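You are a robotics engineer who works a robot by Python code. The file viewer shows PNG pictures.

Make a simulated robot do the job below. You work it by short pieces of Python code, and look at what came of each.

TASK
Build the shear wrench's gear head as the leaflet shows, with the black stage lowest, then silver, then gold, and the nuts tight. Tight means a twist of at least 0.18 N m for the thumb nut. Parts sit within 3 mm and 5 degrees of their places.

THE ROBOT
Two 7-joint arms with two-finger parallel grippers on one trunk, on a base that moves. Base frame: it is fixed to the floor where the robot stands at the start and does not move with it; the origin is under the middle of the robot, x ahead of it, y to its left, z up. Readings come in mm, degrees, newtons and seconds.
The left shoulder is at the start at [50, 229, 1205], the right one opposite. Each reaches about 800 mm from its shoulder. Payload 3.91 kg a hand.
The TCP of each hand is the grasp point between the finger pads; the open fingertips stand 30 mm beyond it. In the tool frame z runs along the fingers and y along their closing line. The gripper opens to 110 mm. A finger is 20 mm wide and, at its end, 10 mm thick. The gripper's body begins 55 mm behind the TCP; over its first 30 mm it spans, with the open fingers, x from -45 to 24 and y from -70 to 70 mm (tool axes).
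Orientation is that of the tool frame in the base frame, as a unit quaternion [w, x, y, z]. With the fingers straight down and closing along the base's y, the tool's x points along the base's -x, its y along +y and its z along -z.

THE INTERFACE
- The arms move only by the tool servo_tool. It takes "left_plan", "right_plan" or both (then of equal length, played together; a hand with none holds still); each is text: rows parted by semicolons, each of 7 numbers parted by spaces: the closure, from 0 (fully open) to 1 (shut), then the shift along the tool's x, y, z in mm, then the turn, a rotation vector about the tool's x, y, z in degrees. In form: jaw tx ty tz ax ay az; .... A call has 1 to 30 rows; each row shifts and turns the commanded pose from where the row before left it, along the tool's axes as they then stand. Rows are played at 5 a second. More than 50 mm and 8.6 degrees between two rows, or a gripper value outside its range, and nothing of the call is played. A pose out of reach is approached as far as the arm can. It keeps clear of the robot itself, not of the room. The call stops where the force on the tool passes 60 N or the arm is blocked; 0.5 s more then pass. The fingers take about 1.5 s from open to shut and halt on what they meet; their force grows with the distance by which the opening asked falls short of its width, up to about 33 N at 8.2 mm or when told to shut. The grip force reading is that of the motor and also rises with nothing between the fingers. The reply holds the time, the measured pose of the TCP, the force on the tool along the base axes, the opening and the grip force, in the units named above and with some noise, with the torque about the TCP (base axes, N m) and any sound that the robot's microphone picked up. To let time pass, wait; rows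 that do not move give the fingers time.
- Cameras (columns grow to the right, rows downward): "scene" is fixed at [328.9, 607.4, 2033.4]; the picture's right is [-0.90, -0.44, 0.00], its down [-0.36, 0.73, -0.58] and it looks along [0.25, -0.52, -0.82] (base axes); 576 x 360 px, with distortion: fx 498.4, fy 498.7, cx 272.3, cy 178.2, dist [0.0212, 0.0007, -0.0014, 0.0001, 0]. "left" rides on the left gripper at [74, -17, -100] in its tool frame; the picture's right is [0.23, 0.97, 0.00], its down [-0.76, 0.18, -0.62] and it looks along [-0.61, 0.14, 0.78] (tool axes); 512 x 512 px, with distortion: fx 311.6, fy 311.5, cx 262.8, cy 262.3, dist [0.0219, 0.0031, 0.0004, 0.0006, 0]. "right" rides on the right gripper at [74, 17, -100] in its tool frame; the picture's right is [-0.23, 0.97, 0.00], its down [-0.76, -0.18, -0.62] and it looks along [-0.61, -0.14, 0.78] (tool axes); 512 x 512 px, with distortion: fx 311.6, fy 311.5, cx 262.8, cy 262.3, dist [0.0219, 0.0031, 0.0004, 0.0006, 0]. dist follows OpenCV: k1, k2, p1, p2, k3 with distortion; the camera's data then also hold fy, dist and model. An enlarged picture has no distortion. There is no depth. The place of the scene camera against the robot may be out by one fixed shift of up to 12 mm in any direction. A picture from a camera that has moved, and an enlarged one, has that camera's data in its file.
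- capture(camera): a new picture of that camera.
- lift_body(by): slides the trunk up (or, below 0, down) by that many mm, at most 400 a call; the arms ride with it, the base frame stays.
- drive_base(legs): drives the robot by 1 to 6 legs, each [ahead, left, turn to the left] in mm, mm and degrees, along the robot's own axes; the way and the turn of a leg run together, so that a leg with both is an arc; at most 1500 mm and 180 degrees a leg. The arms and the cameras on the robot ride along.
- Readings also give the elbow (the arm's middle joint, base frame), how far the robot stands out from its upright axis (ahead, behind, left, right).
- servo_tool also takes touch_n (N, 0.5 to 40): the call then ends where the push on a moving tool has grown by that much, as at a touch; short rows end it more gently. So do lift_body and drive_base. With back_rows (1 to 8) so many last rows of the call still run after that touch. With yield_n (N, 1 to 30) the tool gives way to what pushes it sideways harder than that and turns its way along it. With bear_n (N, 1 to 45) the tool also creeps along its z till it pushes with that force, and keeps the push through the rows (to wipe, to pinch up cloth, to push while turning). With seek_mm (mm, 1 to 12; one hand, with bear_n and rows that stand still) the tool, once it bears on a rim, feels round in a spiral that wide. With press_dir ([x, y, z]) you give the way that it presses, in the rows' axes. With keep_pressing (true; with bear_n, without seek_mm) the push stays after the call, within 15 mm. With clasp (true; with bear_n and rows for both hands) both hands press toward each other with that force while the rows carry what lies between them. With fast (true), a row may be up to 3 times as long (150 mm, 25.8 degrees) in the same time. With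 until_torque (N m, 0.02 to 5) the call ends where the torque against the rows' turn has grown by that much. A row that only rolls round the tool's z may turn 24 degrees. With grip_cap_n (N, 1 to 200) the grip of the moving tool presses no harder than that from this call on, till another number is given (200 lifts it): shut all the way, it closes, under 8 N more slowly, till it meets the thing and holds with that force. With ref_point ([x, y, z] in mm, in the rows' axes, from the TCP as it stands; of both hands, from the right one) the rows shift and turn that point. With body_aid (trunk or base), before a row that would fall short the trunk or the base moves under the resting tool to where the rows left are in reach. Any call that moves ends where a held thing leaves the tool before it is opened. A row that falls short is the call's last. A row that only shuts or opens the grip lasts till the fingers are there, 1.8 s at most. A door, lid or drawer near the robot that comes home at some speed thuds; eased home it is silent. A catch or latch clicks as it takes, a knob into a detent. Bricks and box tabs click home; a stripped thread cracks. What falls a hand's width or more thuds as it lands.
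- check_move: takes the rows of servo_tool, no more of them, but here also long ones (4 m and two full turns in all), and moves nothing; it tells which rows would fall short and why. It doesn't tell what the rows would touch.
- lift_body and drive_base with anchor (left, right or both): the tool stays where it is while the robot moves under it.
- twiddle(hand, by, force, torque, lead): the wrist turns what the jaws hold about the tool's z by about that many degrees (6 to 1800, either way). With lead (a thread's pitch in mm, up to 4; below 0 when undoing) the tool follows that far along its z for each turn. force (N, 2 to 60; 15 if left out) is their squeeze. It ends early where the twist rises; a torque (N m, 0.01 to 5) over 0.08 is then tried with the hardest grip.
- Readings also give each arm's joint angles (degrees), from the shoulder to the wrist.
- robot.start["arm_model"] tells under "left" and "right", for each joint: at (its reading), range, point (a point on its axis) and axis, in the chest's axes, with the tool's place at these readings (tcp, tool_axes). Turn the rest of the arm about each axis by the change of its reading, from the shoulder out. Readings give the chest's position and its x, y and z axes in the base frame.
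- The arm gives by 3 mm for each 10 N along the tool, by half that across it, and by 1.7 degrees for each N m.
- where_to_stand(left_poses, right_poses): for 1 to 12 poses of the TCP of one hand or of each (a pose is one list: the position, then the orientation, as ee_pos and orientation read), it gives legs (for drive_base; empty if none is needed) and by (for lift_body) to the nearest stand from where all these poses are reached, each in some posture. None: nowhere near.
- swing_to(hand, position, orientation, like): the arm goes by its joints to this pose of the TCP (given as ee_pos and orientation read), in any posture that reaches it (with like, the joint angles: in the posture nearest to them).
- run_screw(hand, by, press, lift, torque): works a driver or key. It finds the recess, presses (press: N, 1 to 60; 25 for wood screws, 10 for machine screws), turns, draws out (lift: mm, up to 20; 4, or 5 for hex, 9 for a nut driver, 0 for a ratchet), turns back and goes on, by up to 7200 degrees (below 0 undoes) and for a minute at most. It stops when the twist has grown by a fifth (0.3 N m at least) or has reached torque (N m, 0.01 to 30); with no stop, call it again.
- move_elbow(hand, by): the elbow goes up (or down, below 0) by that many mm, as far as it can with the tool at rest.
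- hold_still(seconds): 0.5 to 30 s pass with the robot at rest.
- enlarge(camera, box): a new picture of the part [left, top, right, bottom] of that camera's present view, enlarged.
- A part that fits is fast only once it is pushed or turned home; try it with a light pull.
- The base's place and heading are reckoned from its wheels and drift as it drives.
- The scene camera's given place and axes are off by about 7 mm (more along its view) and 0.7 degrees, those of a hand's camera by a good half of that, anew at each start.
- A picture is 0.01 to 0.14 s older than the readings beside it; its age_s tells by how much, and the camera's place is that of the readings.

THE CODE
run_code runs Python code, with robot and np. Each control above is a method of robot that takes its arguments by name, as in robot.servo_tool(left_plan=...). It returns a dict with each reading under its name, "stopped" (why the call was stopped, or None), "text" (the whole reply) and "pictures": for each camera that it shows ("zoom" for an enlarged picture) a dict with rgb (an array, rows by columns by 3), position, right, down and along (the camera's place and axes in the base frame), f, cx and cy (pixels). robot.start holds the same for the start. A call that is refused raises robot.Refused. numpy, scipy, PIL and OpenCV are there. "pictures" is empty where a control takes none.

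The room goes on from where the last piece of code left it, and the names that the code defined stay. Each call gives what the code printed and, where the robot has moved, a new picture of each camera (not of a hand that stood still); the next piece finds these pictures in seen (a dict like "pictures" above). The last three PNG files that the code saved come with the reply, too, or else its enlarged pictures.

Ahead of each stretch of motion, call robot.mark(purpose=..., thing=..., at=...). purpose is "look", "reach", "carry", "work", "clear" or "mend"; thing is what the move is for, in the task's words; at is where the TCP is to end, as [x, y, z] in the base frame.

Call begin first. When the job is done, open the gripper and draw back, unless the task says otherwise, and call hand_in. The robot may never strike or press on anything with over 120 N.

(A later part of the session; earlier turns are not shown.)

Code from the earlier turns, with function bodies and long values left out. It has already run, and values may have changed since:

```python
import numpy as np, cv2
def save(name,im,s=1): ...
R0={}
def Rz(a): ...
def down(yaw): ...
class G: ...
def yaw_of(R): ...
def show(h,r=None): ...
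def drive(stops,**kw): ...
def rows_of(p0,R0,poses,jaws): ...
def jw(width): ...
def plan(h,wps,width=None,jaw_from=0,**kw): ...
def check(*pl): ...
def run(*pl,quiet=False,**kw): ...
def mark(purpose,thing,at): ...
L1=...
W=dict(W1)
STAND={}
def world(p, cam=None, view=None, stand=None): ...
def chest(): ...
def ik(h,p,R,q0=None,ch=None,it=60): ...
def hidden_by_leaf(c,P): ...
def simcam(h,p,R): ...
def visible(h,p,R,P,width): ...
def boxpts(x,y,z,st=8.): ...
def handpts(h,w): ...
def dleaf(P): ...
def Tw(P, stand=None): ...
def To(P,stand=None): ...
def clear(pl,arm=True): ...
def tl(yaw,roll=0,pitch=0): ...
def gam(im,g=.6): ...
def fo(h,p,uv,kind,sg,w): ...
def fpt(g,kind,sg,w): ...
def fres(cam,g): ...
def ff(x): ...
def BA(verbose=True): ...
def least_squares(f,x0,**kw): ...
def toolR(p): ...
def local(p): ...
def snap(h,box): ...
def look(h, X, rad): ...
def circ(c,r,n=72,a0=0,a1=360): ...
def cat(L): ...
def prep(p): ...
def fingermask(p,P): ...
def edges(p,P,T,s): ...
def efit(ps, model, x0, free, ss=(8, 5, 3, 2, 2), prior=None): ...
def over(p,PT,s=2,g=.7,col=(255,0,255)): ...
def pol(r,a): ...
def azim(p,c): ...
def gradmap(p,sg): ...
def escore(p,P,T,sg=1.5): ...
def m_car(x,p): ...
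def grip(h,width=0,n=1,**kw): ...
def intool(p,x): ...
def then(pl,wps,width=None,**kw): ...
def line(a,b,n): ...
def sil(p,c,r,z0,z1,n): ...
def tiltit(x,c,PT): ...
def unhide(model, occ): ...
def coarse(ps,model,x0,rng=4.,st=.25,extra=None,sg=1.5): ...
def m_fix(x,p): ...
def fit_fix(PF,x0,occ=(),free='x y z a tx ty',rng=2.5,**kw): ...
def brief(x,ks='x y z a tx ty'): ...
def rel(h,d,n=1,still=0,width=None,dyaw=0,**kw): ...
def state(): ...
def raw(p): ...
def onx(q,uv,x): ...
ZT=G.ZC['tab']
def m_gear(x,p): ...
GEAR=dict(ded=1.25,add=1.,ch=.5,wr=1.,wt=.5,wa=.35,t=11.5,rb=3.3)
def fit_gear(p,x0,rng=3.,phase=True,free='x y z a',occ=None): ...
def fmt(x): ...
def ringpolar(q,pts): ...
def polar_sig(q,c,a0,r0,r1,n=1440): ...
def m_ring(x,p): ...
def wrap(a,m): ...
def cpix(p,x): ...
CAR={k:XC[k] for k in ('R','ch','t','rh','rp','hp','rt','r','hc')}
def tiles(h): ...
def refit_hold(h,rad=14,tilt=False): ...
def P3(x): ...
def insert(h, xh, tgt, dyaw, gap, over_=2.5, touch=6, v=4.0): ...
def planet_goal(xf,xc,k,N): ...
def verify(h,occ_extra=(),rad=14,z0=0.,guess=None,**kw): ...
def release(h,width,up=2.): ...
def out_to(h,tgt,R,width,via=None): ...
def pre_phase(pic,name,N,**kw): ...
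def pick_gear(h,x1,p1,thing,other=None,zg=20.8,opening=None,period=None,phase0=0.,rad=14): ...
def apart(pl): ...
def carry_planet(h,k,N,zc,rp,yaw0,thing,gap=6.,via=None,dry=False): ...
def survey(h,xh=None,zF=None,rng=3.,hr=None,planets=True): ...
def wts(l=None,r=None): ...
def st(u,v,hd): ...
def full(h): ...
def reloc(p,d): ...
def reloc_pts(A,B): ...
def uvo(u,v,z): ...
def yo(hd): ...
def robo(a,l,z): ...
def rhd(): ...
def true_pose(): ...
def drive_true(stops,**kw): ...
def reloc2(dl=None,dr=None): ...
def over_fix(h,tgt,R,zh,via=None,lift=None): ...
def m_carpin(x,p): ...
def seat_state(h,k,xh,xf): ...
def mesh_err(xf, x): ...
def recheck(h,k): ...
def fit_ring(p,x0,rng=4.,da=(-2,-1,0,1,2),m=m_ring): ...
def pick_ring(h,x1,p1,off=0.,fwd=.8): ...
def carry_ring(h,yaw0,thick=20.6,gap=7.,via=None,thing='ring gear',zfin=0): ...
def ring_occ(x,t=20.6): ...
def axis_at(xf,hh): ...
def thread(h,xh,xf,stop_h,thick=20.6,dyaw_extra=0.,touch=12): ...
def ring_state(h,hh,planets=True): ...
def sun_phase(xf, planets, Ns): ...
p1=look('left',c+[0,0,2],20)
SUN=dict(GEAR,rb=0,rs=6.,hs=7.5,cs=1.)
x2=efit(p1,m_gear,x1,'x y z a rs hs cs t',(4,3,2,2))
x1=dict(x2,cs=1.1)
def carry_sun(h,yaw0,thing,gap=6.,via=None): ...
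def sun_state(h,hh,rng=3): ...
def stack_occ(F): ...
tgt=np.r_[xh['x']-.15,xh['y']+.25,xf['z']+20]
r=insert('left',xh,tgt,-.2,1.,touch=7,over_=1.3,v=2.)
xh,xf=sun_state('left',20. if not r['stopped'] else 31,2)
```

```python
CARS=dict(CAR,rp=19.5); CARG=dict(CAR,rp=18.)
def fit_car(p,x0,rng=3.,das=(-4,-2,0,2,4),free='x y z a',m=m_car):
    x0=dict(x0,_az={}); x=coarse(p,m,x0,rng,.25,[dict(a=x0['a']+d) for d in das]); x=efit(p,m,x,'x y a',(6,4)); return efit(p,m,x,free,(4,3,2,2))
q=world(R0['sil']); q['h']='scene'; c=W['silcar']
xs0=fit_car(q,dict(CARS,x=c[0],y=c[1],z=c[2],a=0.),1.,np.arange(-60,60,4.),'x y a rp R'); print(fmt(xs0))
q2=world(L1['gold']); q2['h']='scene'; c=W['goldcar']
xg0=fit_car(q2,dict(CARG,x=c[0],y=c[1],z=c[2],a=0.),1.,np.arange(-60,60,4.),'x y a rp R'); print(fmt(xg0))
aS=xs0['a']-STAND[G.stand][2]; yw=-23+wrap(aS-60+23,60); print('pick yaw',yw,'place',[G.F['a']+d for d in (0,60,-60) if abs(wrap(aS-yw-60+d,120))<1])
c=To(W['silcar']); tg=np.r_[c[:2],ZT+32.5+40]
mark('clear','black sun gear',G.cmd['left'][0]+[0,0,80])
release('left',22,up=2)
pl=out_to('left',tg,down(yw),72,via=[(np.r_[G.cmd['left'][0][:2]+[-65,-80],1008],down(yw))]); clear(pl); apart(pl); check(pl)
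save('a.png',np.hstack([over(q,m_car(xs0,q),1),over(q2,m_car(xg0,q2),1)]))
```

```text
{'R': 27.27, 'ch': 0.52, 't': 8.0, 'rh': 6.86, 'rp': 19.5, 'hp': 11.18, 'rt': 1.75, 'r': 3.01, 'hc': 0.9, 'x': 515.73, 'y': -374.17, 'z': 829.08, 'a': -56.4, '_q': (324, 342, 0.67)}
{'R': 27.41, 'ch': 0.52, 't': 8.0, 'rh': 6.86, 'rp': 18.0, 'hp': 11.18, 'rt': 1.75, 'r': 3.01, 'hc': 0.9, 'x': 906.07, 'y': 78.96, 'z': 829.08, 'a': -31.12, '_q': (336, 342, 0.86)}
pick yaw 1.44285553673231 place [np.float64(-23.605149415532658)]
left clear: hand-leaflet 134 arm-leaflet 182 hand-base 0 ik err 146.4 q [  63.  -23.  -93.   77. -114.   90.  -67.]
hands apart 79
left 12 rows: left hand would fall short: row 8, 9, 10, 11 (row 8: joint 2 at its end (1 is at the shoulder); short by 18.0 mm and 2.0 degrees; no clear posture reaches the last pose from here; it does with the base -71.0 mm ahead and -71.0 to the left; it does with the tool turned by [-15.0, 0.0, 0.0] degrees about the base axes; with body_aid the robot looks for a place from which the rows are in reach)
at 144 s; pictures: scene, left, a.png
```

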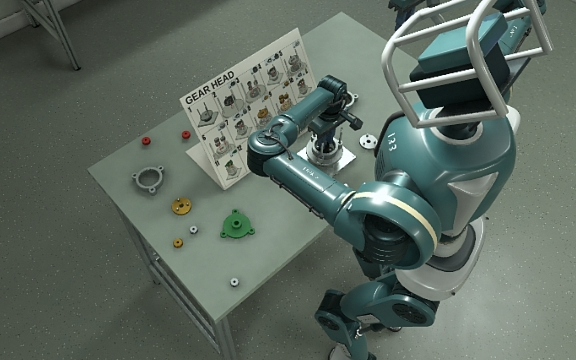

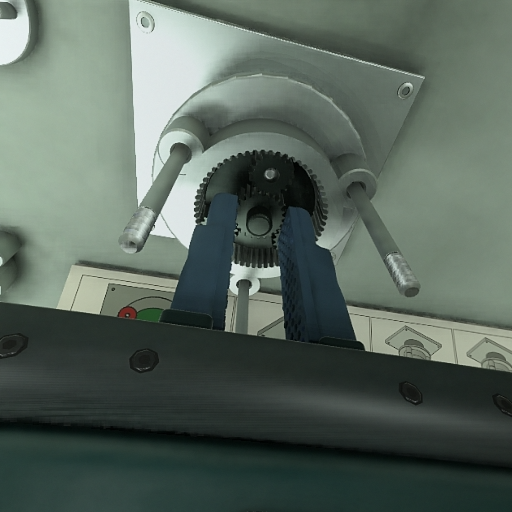

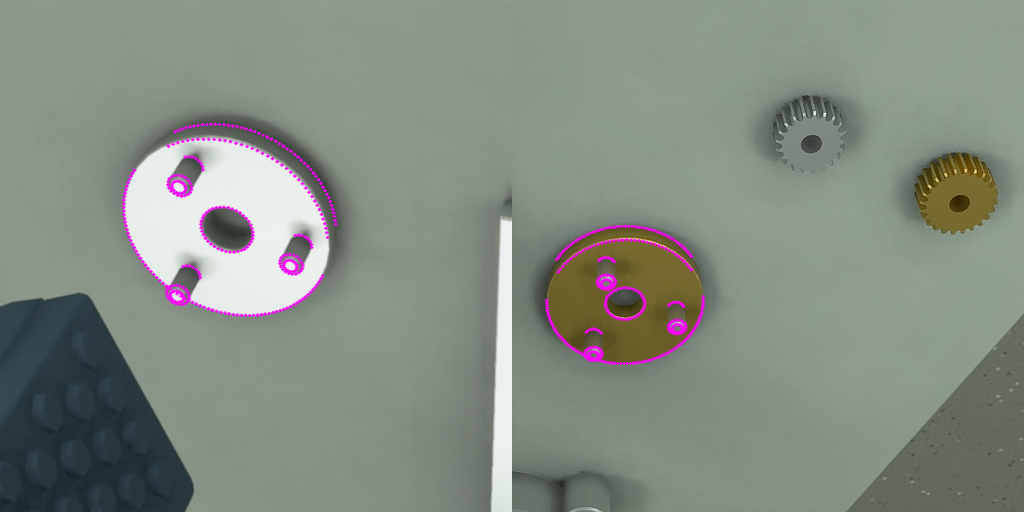

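```python
p0,R0_=G.cmd['left']
pl=plan('left',[(np.r_[p0[:2],1000],R0_)],v=28,ease=False); pl=then(pl,[(np.r_[p0[:2]+[3,5],1015],down(-10))],width=72,ease=False)
run(pl)
x,y,hd=true_pose(); mark('reach','silver carrier',np.r_[W['silcar'][:2],854])
def resync(old,r0):
    pass
drive_true([(x,y,hd-25)])
show('left')
```

```text
left p [ 604.4 -219.2 1012.4] uv [642.8  14.2] yaw -9.98 tilt [-0.01 -0.11] F [0.8, 0.8, -0.3] M [0.0, 0.03, -0.02] w 71.9 0.0 | cmd-p [0.75 0.69 2.6 ] q [ 93  -6 -93  89 -87  86 -87] stop None
[[0.0, 0.0, -25.0]]
odometry [280.7, -50.6, -33.2] guess [ 10.97 -28.13   2.36] took 1.7 None [410.0, 295.0, 295.0, 598.0]
left p [ 500.5 -343.5 1012.9] uv [ 590.8 -139.3] yaw -35.64 tilt [-0.11  0.04] F [-0.1, -0.1, -0.2] M [0.04, 0.0, -0.03] w 71.9 0.1 | cmd-p [0. 0. 0.] q [ 93  -6 -93  89 -87  86 -87] stop None
at 147 s; pictures: scene, right, left
```

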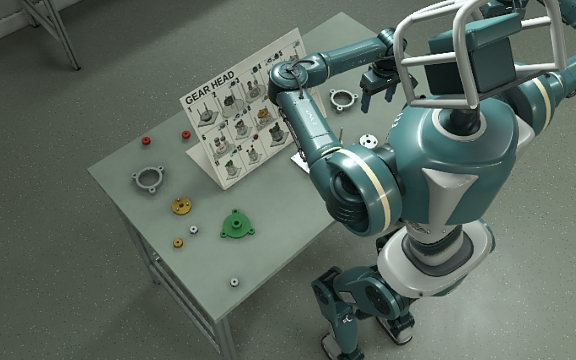

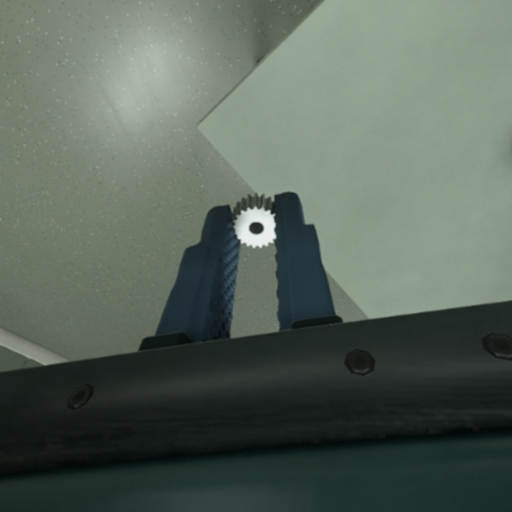

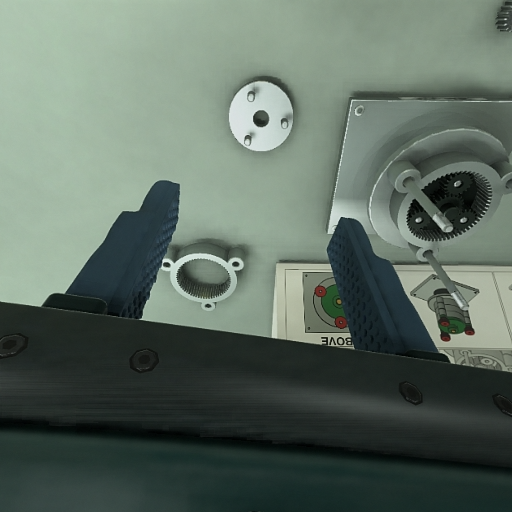

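```python
reloc2({'silcar':(260,118),'bolt nR':(359,111),'ringR2':(236,264),'ringR3':(208,307),'ringR1':(167,266),'tip R':(449,229),'tip F':(466,308)})
F=G.Fh['left']; xf,mm=fit_fix(tiles('left'),F,stack_occ(F),rng=4,z0=21.); print('base',brief(xf)); G.Fh['left']=dict(xf)
pc=look('left',P3(xf)+[0,0,20],36); PT=[]
x=fit_gear(pc,dict(SUN,N=24,x=xf['x'],y=xf['y'],z=xf['z']+20.5,a=xf['a']+G.sunph),1.2,True,'x y a'); print('sun',(P3(x)-P3(xf)).round(2),x['_q']); PT.append(m_gear(x,pc))
save('a.png',over(pc,cat(PT),1.5))
c=To(W['silcar']); q=look('left',c,34); aS=xs0['a']-STAND[G.stand][2]
x1=fit_car(q,dict(CARS,x=c[0],y=c[1],z=c[2],a=aS)); print(brief(x1))
yw=wrap(x1['a']-60,120); tg=np.r_[x1['x'],x1['y'],ZT+32.5+35]
pl=plan('left',[(tg,down(yw))],v=25); clear(pl); check(pl); print(yw)
```

```text
stand [ 16.34 -28.51   2.16] res [[-0.8, 0.2], [0.9, 0.1], [-0.9, 0.6], [0.6, -1.2], [0.7, -0.3], [0.0, 0.6], [-0.6, 0.0]]
robot truly at [303.33  19.14] -9.840449872992767
base ({'x': 600.25, 'y': -225.22, 'z': 869.7, 'a': -23.87, 'tx': -0.14, 'ty': 0.15}, (159, 1584, 0.96))
sun [-0.2  -0.25 20.5 ] (260, 312, 0.62)
({'x': 496.43, 'y': -340.55, 'z': 826.63, 'a': -58.58}, (328, 342, 0.6))
left clear: hand-leaflet 148 arm-leaflet 198 hand-base 15 ik err 0.2 q [  82.   -8. -105.   85.  -97.   76.  -50.]
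left 7 rows: every row is in reach
1.423897184431354
at 147 s; pictures: scene, a.png
```

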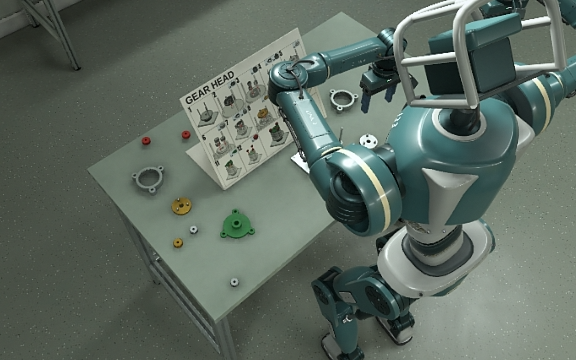

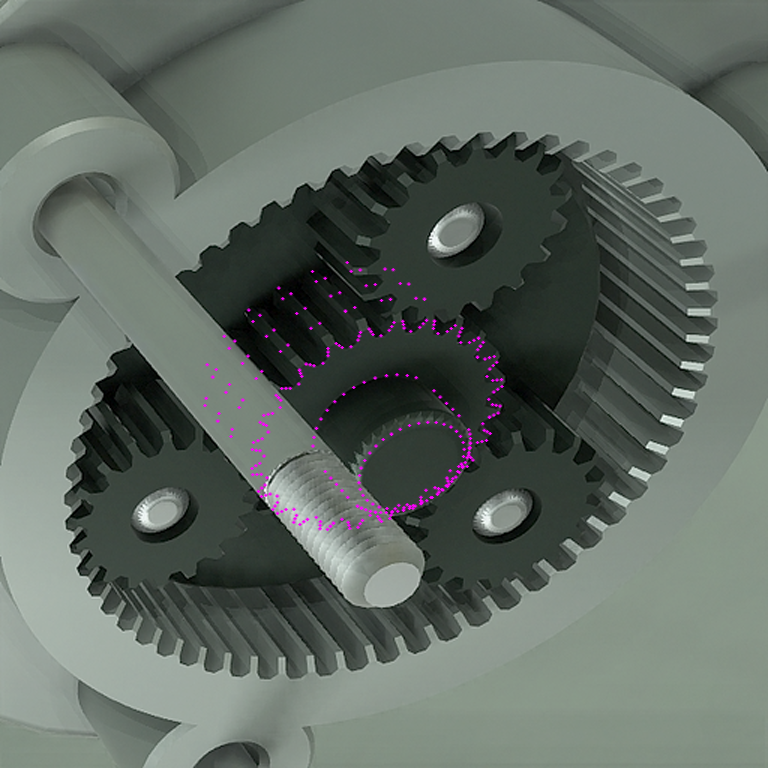

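```python
run(pl,quiet=True)
p1=look('left',P3(x1),34); x1=fit_car(p1,x1,2,(-1,0,1)); print(brief(x1),intool(p1,x1))
def pick_car(h,x1,p1,thing,off=60.):
    dy=wrap(x1['a']-off-yaw_of(p1['Rt']),120); R=Rz(dy)@G.cmd[h][1]; g=P3(x1)+[0,0,24.7]
    mark('reach',thing,g); run(plan(h,[(g+[0,0,20],R),(g,R)],width=64,v=18,blend=8),quiet=True); grip(h)
    p3=look(h,P3(x1),34); x4=fit_car(p3,x1,1.5,(0,))
    G.hold[h]=dict(x=x4,t=intool(p3,x4),a=x4['a']-yaw_of(p3['Rt']),m=m_car); print('in hand',brief(x4),G.hold[h]['t'],round(G.hold[h]['a'],2))
    return p3,x4
print(fmt(efit(p1,m_car,x1,'x y a R t hp rt rh hc',(3,2,2))))
if abs(x1['z']-(G.Fh['left']['z']-42))<1.5:
    p3,x4=pick_car('left',x1,p1,'silver carrier'); save('a.png',over(p3,m_car(x4,p3),1.3,1))
else: save('a.png',over(p1,m_car(x1,p1),1.3,1))
```

```text
({'x': 497.68, 'y': -340.41, 'z': 828.27, 'a': -58.82}, (331, 342, 0.63)) [-1.16 -0.01 60.59]
{'R': 27.46, 'ch': 0.52, 't': 7.24, 'rh': 6.9, 'rp': 19.5, 'hp': 11.03, 'rt': 1.72, 'r': 3.01, 'hc': 0.34, 'x': 497.64, 'y': -340.46, 'z': 828.27, 'a': -58.85, '_q': (335, 342, 0.8)}
left p [ 498.  -341.3  853.7] uv [ 587.7 -138.1] yaw 1.37 tilt [0.23 0.12] F [-0.07, -0.1, 0.17] M [0.02, 0.06, -0.02] w 54.5 32.9 | cmd-p [-0.32  0.89 -0.73] q [  78   -9 -108   82 -100   73  -51] stop None
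in hand ({'x': 496.3, 'y': -340.42, 'z': 828.53, 'a': -58.74}, (326, 342, 0.73)) [ 1.43  0.   24.43] -60.25
at 151 s; pictures: scene, left, a.png
```

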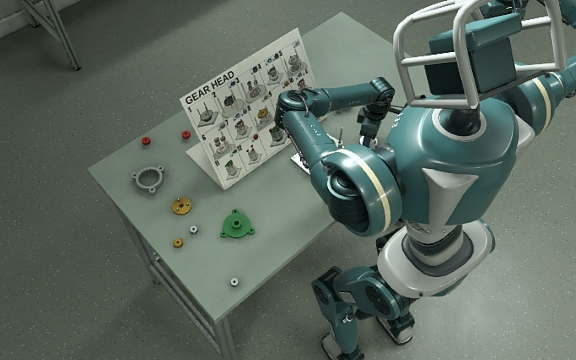

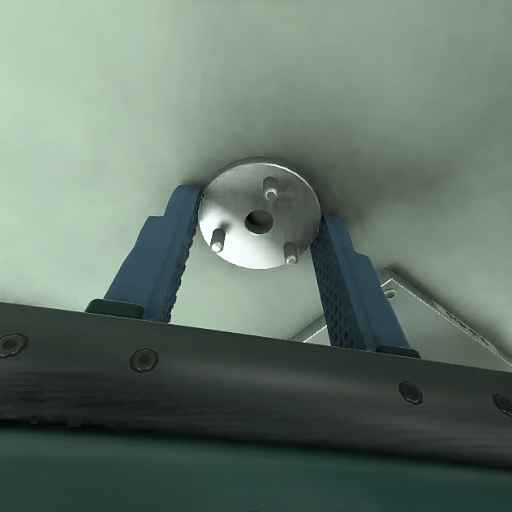

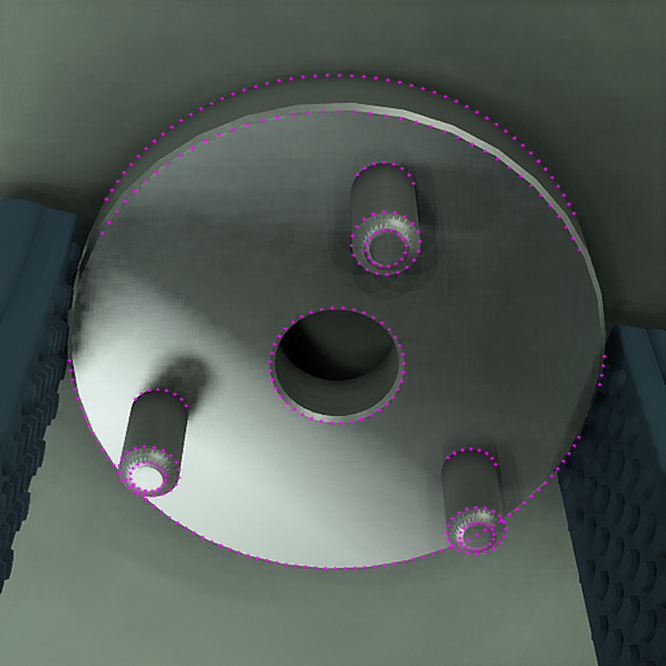

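```python
def carry_car(h,yaw0,zb,thing,gap=6.,via=None):
    F=G.Fh[h]; H=G.hold[h]; yw=yaw0+wrap(F['a']+60-H['a']-yaw0,120); R=down(yw)
    tcp=np.array([F['x'],F['y'],F['z']+zb+8])-R@H['t']
    pl=over_fix(h,tcp,R,tcp[2]+7.7+gap,via=via); clear(pl); apart(pl); check(pl); print('yaw',yw)
    mark('carry',thing,tcp); run(pl)
def car_state(h,hh,rng=3):
    ph,xh=refit_hold(h,34); F=dict(G.Fh[h]); 
    if hh is not None: F['z']=xh['z']-hh
    xf,mm=fit_fix(tiles(h),F,[(xh['x'],xh['y'],28,xh['z']-8,xh['z'])]+stack_occ(F),rng=rng,z0=G.stage['z0'])
    print('base',brief(xf),'carrier off',(P3(xh)-axis_at(xf,xh['z']-xf['z'])).round(2),'top %.2f turn %.2f'%(xh['z']-xf['z'],wrap(xh['a']-xf['a']-60,120)))
    pa=local(snap(h,[100,20,420,340])); save('a.png',over(pa,cat([m_car(xh,pa),mm(xf,pa)]),1.3)); return xh,xf
carry_car('left',-23.5,20.5,'silver carrier')
xh,xf=car_state('left',None)
```

```text
left clear: hand-leaflet 128 arm-leaflet 190 hand-base 0 ik err 0.2 q [  88.   21. -102.  110.  -97.   79.  -81.]
hands apart 199
left 13 rows: every row is in reach
yaw -23.615345928435318
left p [ 600.6 -226.2  935.7] uv [641.8   6.3] yaw -23.65 tilt [0. 0.] F [0.2, -0.7, -1.8] M [-0.05, 0.02, -0.03] w 54.5 32.9 | cmd-p [0.96 0.4  0.63] q [  87   21 -101  110  -97   79  -81] stop None
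held ({'x': 600.25, 'y': -225.26, 'z': 911.92, 'a': -83.74}, (324, 342, 0.77)) moved in hand [ 0.   -0.02 -0.02] 0.06
base ({'x': 601.28, 'y': -225.07, 'z': 870.21, 'a': -23.94, 'tx': -0.22, 'ty': 0.07}, (217, 1698, 0.97)) carrier off [-1.09 -0.36  0.  ] top 41.71 turn 0.20
at 154 s; pictures: scene, left, a.png
```

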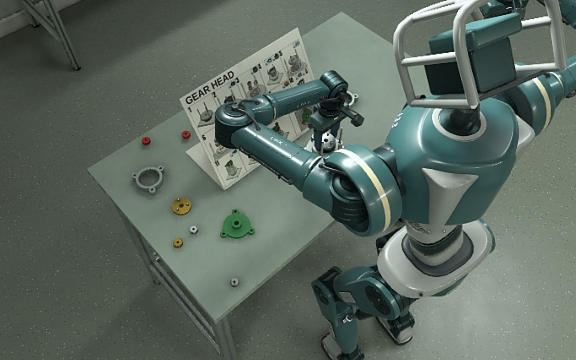

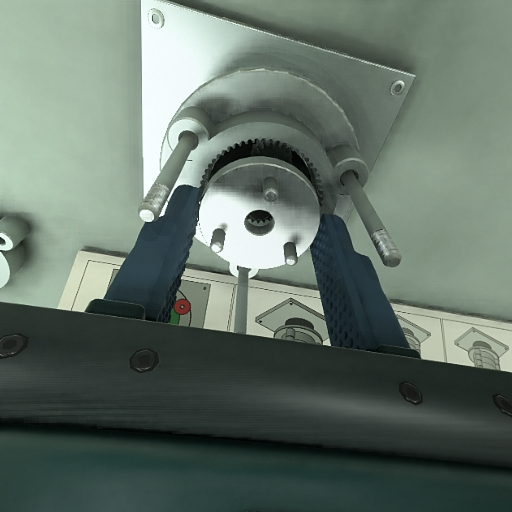

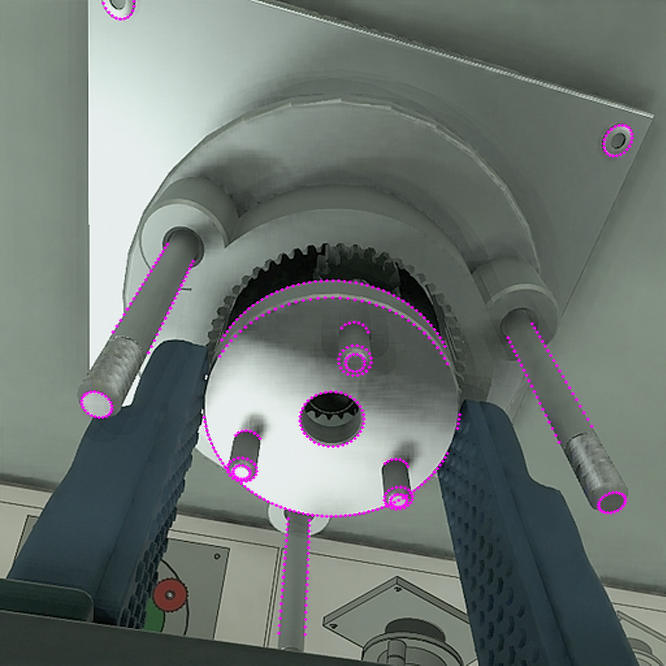

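```python
G.Fh['left']=dict(xf)
tgt=axis_at(xf,28.5)+[0,.1,0]
r=insert('left',xh,tgt,-.2,5.,touch=10,over_=1.5,v=3.)
xh,xf=car_state('left',28.5 if not r['stopped'] else 35,2)
```

```text
shift [  1.07   0.4  -13.21] turn -0.20
left p [ 601.2 -226.6  922.2] uv [642.5   6.1] yaw -23.65 tilt [0.14 0.09] F [0.3, 0.89, 2.21] M [0.03, -0.01, -0.01] w 54.5 32.8 | cmd-p [ 1.43  1.2  -0.58] q [  86   21 -102  109  -99   78  -81] stop None
held ({'x': 601.25, 'y': -224.83, 'z': 897.31, 'a': -83.7}, (323, 342, 0.76)) moved in hand [ 0.04 -0.03 -0.12] 0.07
base ({'x': 601.04, 'y': -225.39, 'z': 868.75, 'a': -23.91, 'tx': -0.16, 'ty': 0.16}, (205, 1668, 0.97)) carrier off [0.13 0.48 0.  ] top 28.57 turn 0.21
at 156 s; pictures: scene, left, a.png
```

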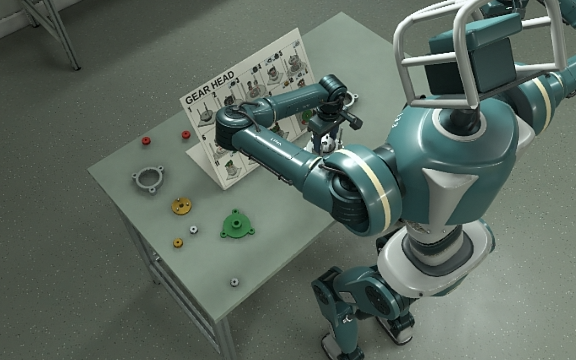

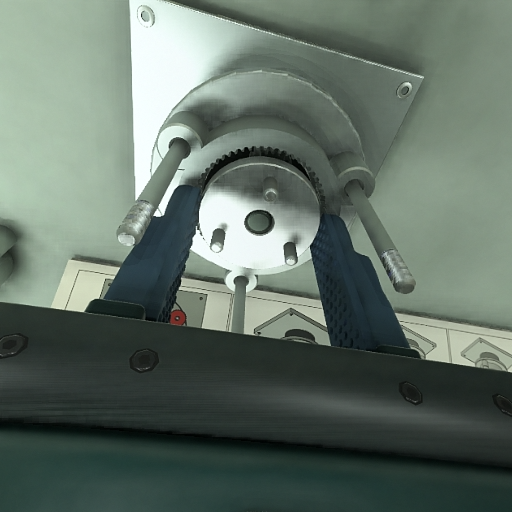

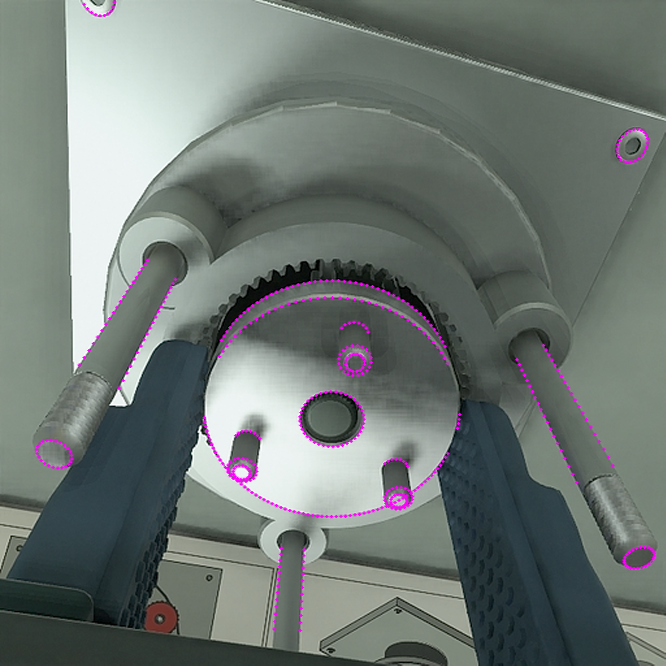

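```python
def release(h,width,up=2.,side=(0,0)):
    p,R=G.cmd[h]; ps=[(p+[side[0],side[1],up],R)]*(3 if any(side) else 2)
    return run(dict(h=h,poses=ps,jaws=[G.jaw[h]]*(len(ps)-1)+[jw(width)]),quiet=True)
def apart2(a,b):
    from scipy.spatial import cKDTree
    n=max(len(a['poses']),len(b['poses'])); d=[]
    for i in range(n):
        S=[]
        for pl in (a,b):
            j=min(i,len(pl['poses'])-1); p,R=pl['poses'][j]; S.append(handpts(pl['h'],110*(1-pl['jaws'][j]))@R.T+p)
        d.append(cKDTree(S[0]).query(S[1])[0].min())
    print('hands apart %.0f'%min(d))
def delay(pl,k):
    h=pl['h']; return dict(h=h,poses=[G.cmd[h]]*k+pl['poses'],jaws=[G.jaw[h]]*k+pl['jaws'])
def plan_planet(h,k,yaw0,gap=6.,via=None):
    S=G.stage; N=S['N']; F=G.Fh[h]; th=F['a']+60+120*k; pin=np.array([F['x'],F['y'],F['z']+S['zc']])+pol(S['CAR']['rp'],th); H=G.hold[h]
    psi=th-1.05*60/N; yw=yaw0+wrap(psi-H['a']-yaw0,360/N); R=down(yw); tcp=pin-R@H['t']+[0,0,12]
    pl=over_fix(h,tcp,R,tcp[2]+11.2+gap,via=via); print('yaw',yw); return pl,tcp
G.stage=dict(N=21,zc=28.5,CAR=CARS,placed=[],z0=21.,occ=[(38,0,20.6),(28,20.6,28.5)])
G.Fh['left']=dict(xf,z=870.2); G.Fh['right']=dict(xf,x=600.6,y=-225.5,z=870.5)
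a=pre_phase(L1['g'],'silp',21); yw=-20+wrap(a+3+20,360/21); print(yw)
c=To(W['silp']); tg=np.r_[c[:2],ZT+32+38]
mark('clear','silver carrier',G.cmd['left'][0]+[0,0,80])
release('left',63,up=1.2,side=(-.1,-.35))
pll=out_to('left',tg,down(yw),36); clear(pll); check(pll)
plr,tcp=plan_planet('right',2,G.F['a']-60,gap=7); clear(plr); check(plr); apart2(pll,plr)
```

```text
silp ({'x': 658.93, 'y': 212.37, 'z': 832.78, 'a': 7.65}, (237, 237, 0.99))
-25.799556971994654
left clear: hand-leaflet 133 arm-leaflet 195 hand-base 0 ik err 15.2 q [  62.  119. -102.  133. -107.   54. -154.]
left 18 rows: left hand would fall short: row 10, 11, 12, 13, 14, 15, 16 (row 10: joint 4 at its end (1 is at the shoulder); short by 22.0 mm and 0.0 degrees; another posture of the arm reaches the last pose; with body_aid the robot looks for a place from which the rows are in reach)
yaw -83.60694640642865
right clear: hand-leaflet 106 arm-leaflet 190 hand-base 0 ik err 0.3 q [  76.   14.  -86.  102. -103.   93.  -42.]
right 18 rows: right hand would fall short: row 12, 13, 14, 15, 16, 17, 18 (row 12: the arm would meet the other arm; short by 11.0 mm and 1.0 degrees; the last pose is in reach with the trunk moved by -250.0 mm; with body_aid the robot looks for a place from which the rows are in reach)
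hands apart 198
at 157 s; pictures: scene, left
```

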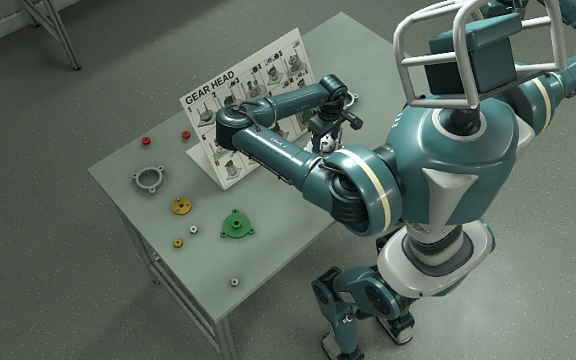

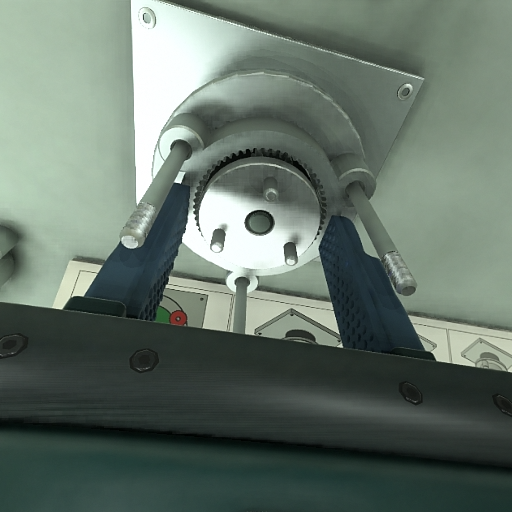

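```python
def check2(*pl):
    n=max(len(a['poses']) for a in pl); args={}
    for a in pl:
        k=n-len(a['poses']); args[a['h']+'_plan']='; '.join(rows_of(*G.cmd[a['h']],a['poses']+[a['poses'][-1]]*k,a['jaws']+[a['jaws'][-1]]*k))
    t=robot.check_move(**args)['text']; print(n,'rows:',t); return t.startswith('every')
yw=25+wrap(a+3-25,360/21)
pll=out_to('left',tg,down(yw),36,via=[(uvo(672,110,1008),down(-12)),(uvo(655,320,975),down(10))]); clear(pll)
apart2(pll,plr)
if check2(pll,plr):
    mark('carry','silver planet gear',tcp); run(pll,plr)
    ph,xh=refit_hold('right',16); xf,xc=survey('right',xh,zF=G.Fh['right']['z'],rng=4); G.Fh['right']=dict(xf)
    tgt,psi=planet_goal(xf,xc,2,21); print(tgt-P3(xh),wrap(psi-xh['a'],360/21))
    save('a.png',over(G.sv['pc'],G.sv['PT'],1.3,1))
```

```text
left clear: hand-leaflet 133 arm-leaflet 195 hand-base 0 ik err 0.0 q [  86.  124. -117.  133. -110.   67. -108.]
hands apart 179
19 rows: every row is in reach
left p [660.7 239.  889.7] uv [529.6 461.8] yaw 25.54 tilt [-0.03  0.11] F [-0.1, 0.0, -0.5] M [0.02, -0.02, 0.0] w 36.3 0.1 | cmd-p [0.43 0.48 1.66] q [  86  123 -118  133 -111   67 -108] stop None
right p [ 601.8 -246.1  949.5] uv [650.1 -11.8] yaw -83.51 tilt [0.24 0.09] F [0.0, 0.8, 0.1] M [0.01, 0.03, -0.02] w 18.8 32.5 | cmd-p [0.9  1.3  1.49] q [  76   14  -87  102 -104   93  -42] stop None
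held ({'x': 602.75, 'y': -245.06, 'z': 928.96, 'a': -258.14}, (185, 243, 0.91)) moved in hand [-0.24 -0.05  0.24] 0.4
base ({'x': 600.9, 'y': -223.85, 'z': 870.07, 'a': -24.2, 'tx': 0.08, 'ty': -0.13}, (219, 1728, 0.87))
carrier ({'x': 600.34, 'y': -223.7, 'z': 898.88, 'a': 35.94}, (264, 283, 0.81)) off [-0.55  0.15 28.81] turn 0.14
[ -0.39   1.97 -18.23] -0.7494015689572802
at 162 s; pictures: scene, right, left, a.png
```

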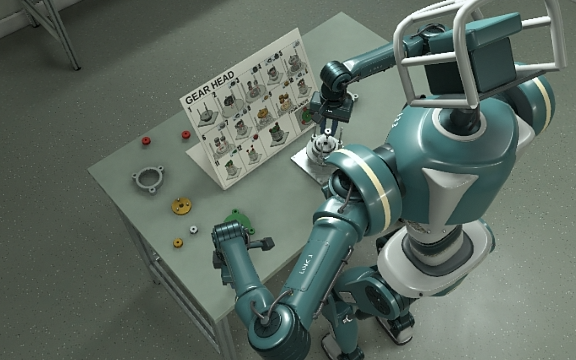

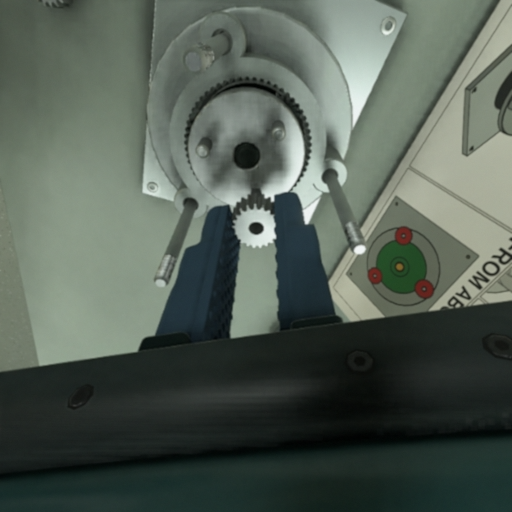

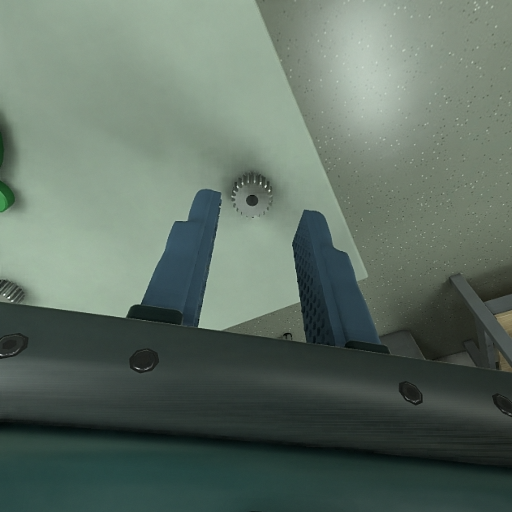

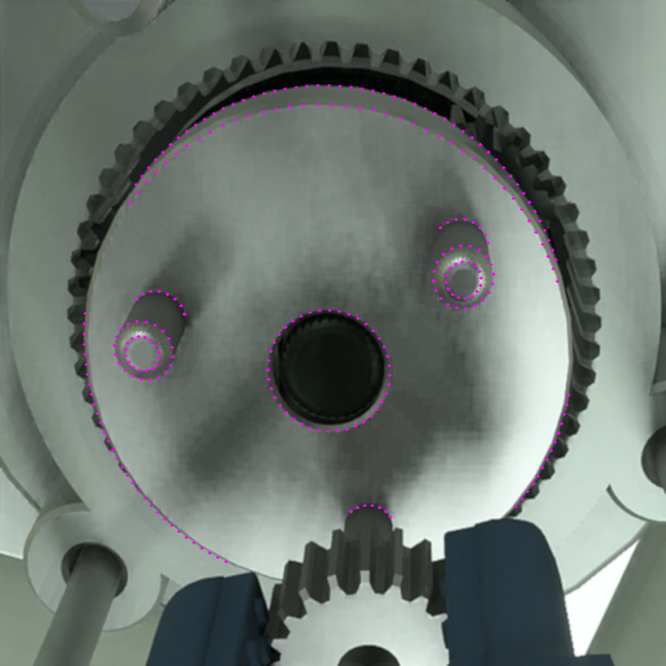

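```python
r=insert('right',xh,tgt+[.2,0,0],wrap(psi-xh['a'],360/21),7,touch=10,over_=1.2,v=3.)
def after_planet(h,k,rad=16):
    ph,xh=refit_hold(h,rad); F=dict(G.Fh[h]); F['z']=xh['z']-G.stage['zc']-12.1
    xf,mm=fit_fix(tiles(h),F,[(xh['x'],xh['y'],xh['N']/2+1.3,xh['z']-12,xh['z'])]+stack_occ(F),rng=2,z0=G.stage['z0']); print('base',brief(xf))
    xc,pc=seat_state(h,k,xh,xf); save('a.png',over(pc,cat([m_carpin(xc,pc),m_gear(xh,pc)]),1.2,.9)); return xh,xf,xc
xh,xf,xc=after_planet('right',2)
```

```text
shift [ -0.19   1.97 -18.23] turn -0.75
right p [ 601.9 -244.8  932.6] uv [649.7 -10.6] yaw -84.00 tilt [0.16 0.01] F [-0.59, -0.51, 2.9] M [0.01, -0.02, 0.01] w 18.8 32.9 | cmd-p [ 0.61  1.97 -1.04] q [  74   14  -88  101 -106   91  -42] stop None
held ({'x': 602.66, 'y': -243.02, 'z': 909.69, 'a': -258.63}, (185, 243, 0.88)) moved in hand [-0.14  0.04  0.08] 0.42
base ({'x': 601.06, 'y': -224.69, 'z': 869.17, 'a': -24.19, 'tx': 0.0, 'ty': -0.16}, (202, 1728, 0.88))
carrier off [-0.41  0.56] turn 1.72 (75, 198, 0.71) | (rad,tan) pin [-0.61  0.23] planet [-1.1  -0.27] top 40.52 mesh err mm -0.28
at 164 s; pictures: scene, right, a.png
```

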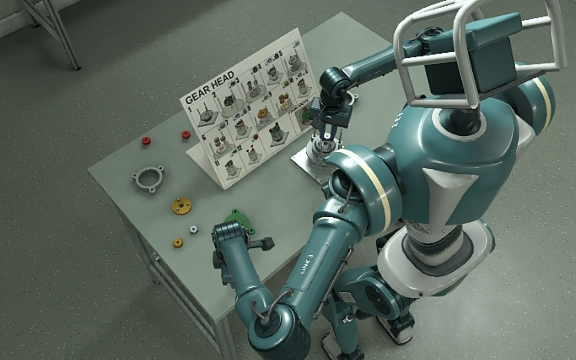

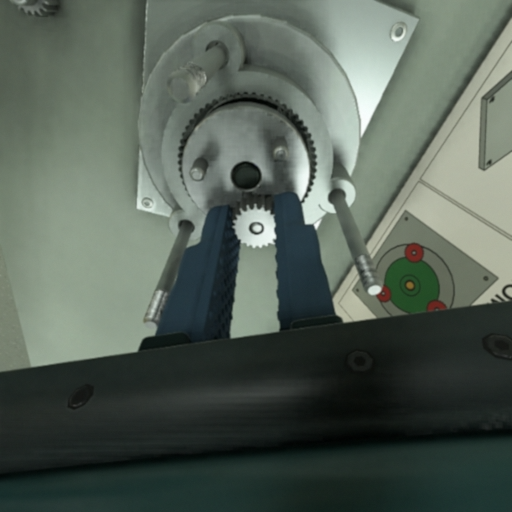

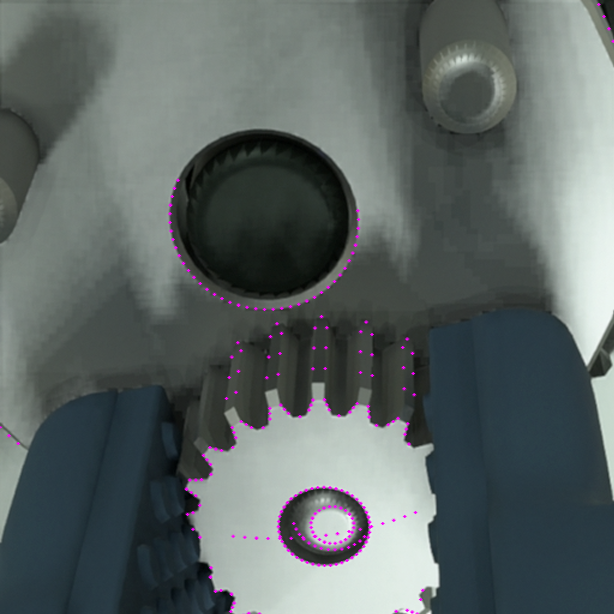

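```python
xf_,xc_=survey('right',xh,zF=xf['z'],rng=1.5)
mark('clear','silver planet gear',G.cmd['right'][0]+[0,0,70])
release('right',29,up=.9,side=(.3,-.9))
G.stage['placed']=[2]
xf_,xc_=survey('right',None,zF=xf['z']+.9,rng=2); G.Fh['right']=dict(xf_)
save('a.png',over(G.sv['pc'],G.sv['PT'],1.2,1))
c=To(W['silp']); p1=look('left',c,19); x1=fit_gear(p1,dict(GEAR,N=21,x=c[0],y=c[1],z=c[2]-1,a=a),6); print(brief(x1),intool(p1,x1))
save('b.png',over(p1,m_gear(x1,p1),1,.8))
```

```text
base ({'x': 601.06, 'y': -224.7, 'z': 869.17, 'a': -24.19, 'tx': 0.0, 'ty': -0.16}, (202, 1728, 0.87))
carrier ({'x': 600.62, 'y': -224.04, 'z': 897.68, 'a': 37.08}, (241, 274, 0.73)) off [-0.44  0.66 28.52] turn 1.27
base ({'x': 600.81, 'y': -224.45, 'z': 870.18, 'a': -24.18, 'tx': 0.14, 'ty': 0.07}, (157, 1728, 0.87))
carrier ({'x': 600.54, 'y': -223.77, 'z': 898.95, 'a': 36.86}, (238, 274, 0.83)) off [-0.27  0.68 28.77] turn 1.04
 planet 2 off [ 0.01 -0.21  0.15] phase 1.96 (236, 237, 0.94)
({'x': 667.18, 'y': 239.76, 'z': 832.57, 'a': 4.94}, (232, 237, 0.92)) [-5.72 -2.53 58.77]
at 165 s; pictures: scene, right, a.png, b.png
```

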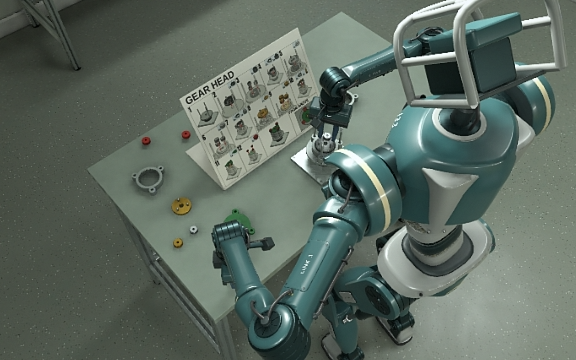

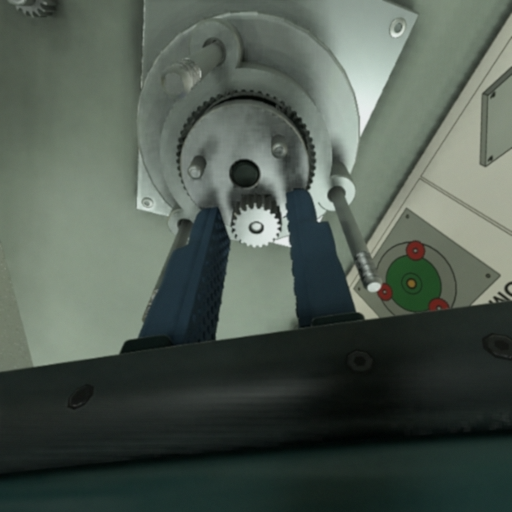

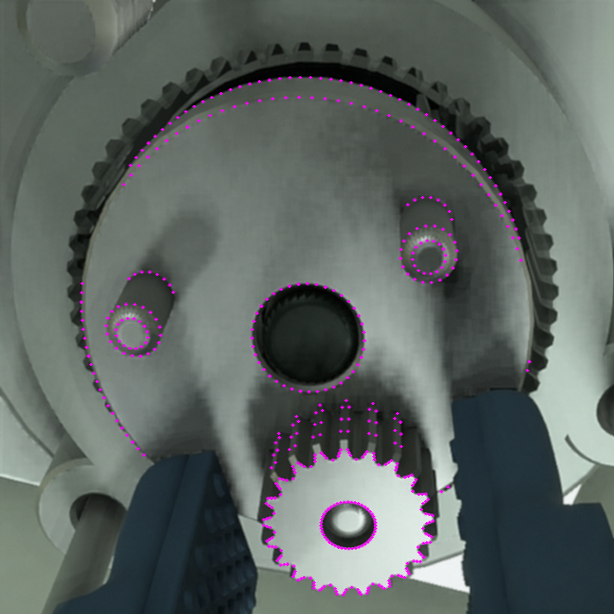

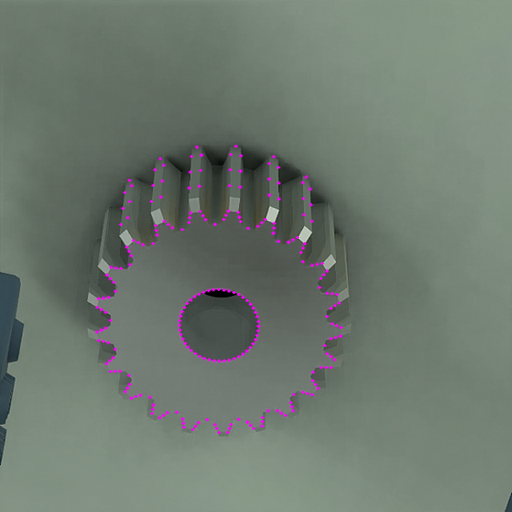

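```python
print('mesh',mesh_err(xf_,G.sv['planets'][2]))
reloc_pts(np.array([P3(x1)[:2],P3(G.Fh['left'])[:2]]),np.array([W['silp'][:2],W['peg'][:2]]))
def planet_goal(xf,xc,k,N):
    t=P3(xc)+pol(xc['rp'],xc['a']+120*k)+[0,0,12.]; d=t-P3(xf); th=np.degrees(np.arctan2(d[1],d[0])); dl=wrap(th-(xf['a']+60),120)
    return t, th+(-1.05-dl)*60/N
cR=To(np.array([652.2,-495.,842.])); aR=-19.82-STAND[G.stand][2]; tg=np.r_[cR[:2],ZT+36.4+45]
plr=out_to('right',tg,down(aR),94,via=[(uvo(700,-140,1008),down(-55))]); clear(plr); check(plr)
mark('reach','ring gear',tg-[0,0,45])
p3,x4=pick_gear('left',x1,p1,'silver planet gear',other=plr,phase0=-3,rad=16)
pl,tcp=plan_planet('left',0,G.Fh['left']['a']+60,gap=7,via=[(uvo(655,320,975),down(28)),(uvo(678,95,1010),down(36))]); clear(pl); apart(pl)
if check2(pl):
    mark('carry','silver planet gear',tcp); run(pl)
    ph,xh=refit_hold('left',16); xf,xc=survey('left',xh,zF=G.Fh['left']['z'],rng=4); G.Fh['left']=dict(xf)
    tgt,psi=planet_goal(xf,xc,0,21); print(tgt-P3(xh),wrap(psi-xh['a'],360/21))
    save('a.png',over(G.sv['pc'],G.sv['PT'],1.3,1))
```

```text
mesh 0.14881251788790273
stand [ 14.69 -29.04   2.67] res [[0.0, 0.3], [-0.0, -0.3]]
robot truly at [301.59  14.53] -9.432762929714524
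right clear: hand-leaflet 18 arm-leaflet 93 hand-base 0 ik err 0.3 q [  75.   31.  -87.   81. -102.   83. -141.]
right 14 rows: every row is in reach
left p [666.4 239.5 853. ] uv [534.7 464.3] yaw 25.41 tilt [-0.05  0.22] F [-0.1, -0.2, 0.0] M [0.0, 0.01, -0.02] w 33.4 0.1 | cmd-p [0.78 0.26 0.37] q [  88  118 -126  128 -115   61 -105] stop None
right p [ 629.6 -466.7  902.6] uv [ 755.8 -207.4] yaw -22.60 tilt [0. 0.] F [0.6, 0.3, 0.1] M [0.02, -0.01, -0.01] w 94.4 0.0 | cmd-p [-2.12 -0.07  0.16] q [  75   31  -87   80 -102   83 -141] stop None
left p [666.3 239.8 853. ] uv [534.5 464.5] yaw 25.29 tilt [ 0.16 -0.2 ] F [-0.06, -0.4, 0.24] M [0.01, -0.01, -0.04] w 18.9 33.4 | cmd-p [ 0.88 -0.04  0.37] q [  88  118 -126  128 -115   60 -105] stop None
in hand ({'x': 667.19, 'y': 239.61, 'z': 831.86, 'a': 4.95}, (184, 237, 0.92)) [ 0.02 -0.04 21.5 ] -3.5
yaw 36.587499332554366
left clear: hand-leaflet 107 arm-leaflet 190 hand-base 0 ik err 0.3 q [  91.   25. -104.  111.  -94.   77.  -23.]
hands apart 69
20 rows: every row is in reach
left p [ 615.5 -214.1  951.7] uv [651.3  23. ] yaw 36.47 tilt [ 0.14 -0.07] F [0.6, -0.2, -0.8] M [0.02, 0.0, -0.03] w 18.9 32.9 | cmd-p [ 1.28  0.24 -1.3 ] q [  90   25 -102  111  -95   79  -23] stop None
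held ({'x': 616.75, 'y': -214.0, 'z': 928.99, 'a': 16.19}, (184, 237, 0.91)) moved in hand [ 0.07 -0.01 -0.09] -0.04
base ({'x': 600.94, 'y': -225.3, 'z': 869.78, 'a': -23.81, 'tx': -0.19, 'ty': -0.13}, (223, 1728, 0.9))
carrier ({'x': 600.44, 'y': -224.61, 'z': 898.29, 'a': 36.89}, (188, 204, 0.91)) off [-0.5   0.69 28.51] turn 0.70
 planet 2 off [ 0.07 -0.3   0.15] phase -0.97 (243, 243, 0.98)
[ -0.71   1.09 -18.71] -6.06827365503114
at 173 s; pictures: scene, right, left, a.png
```

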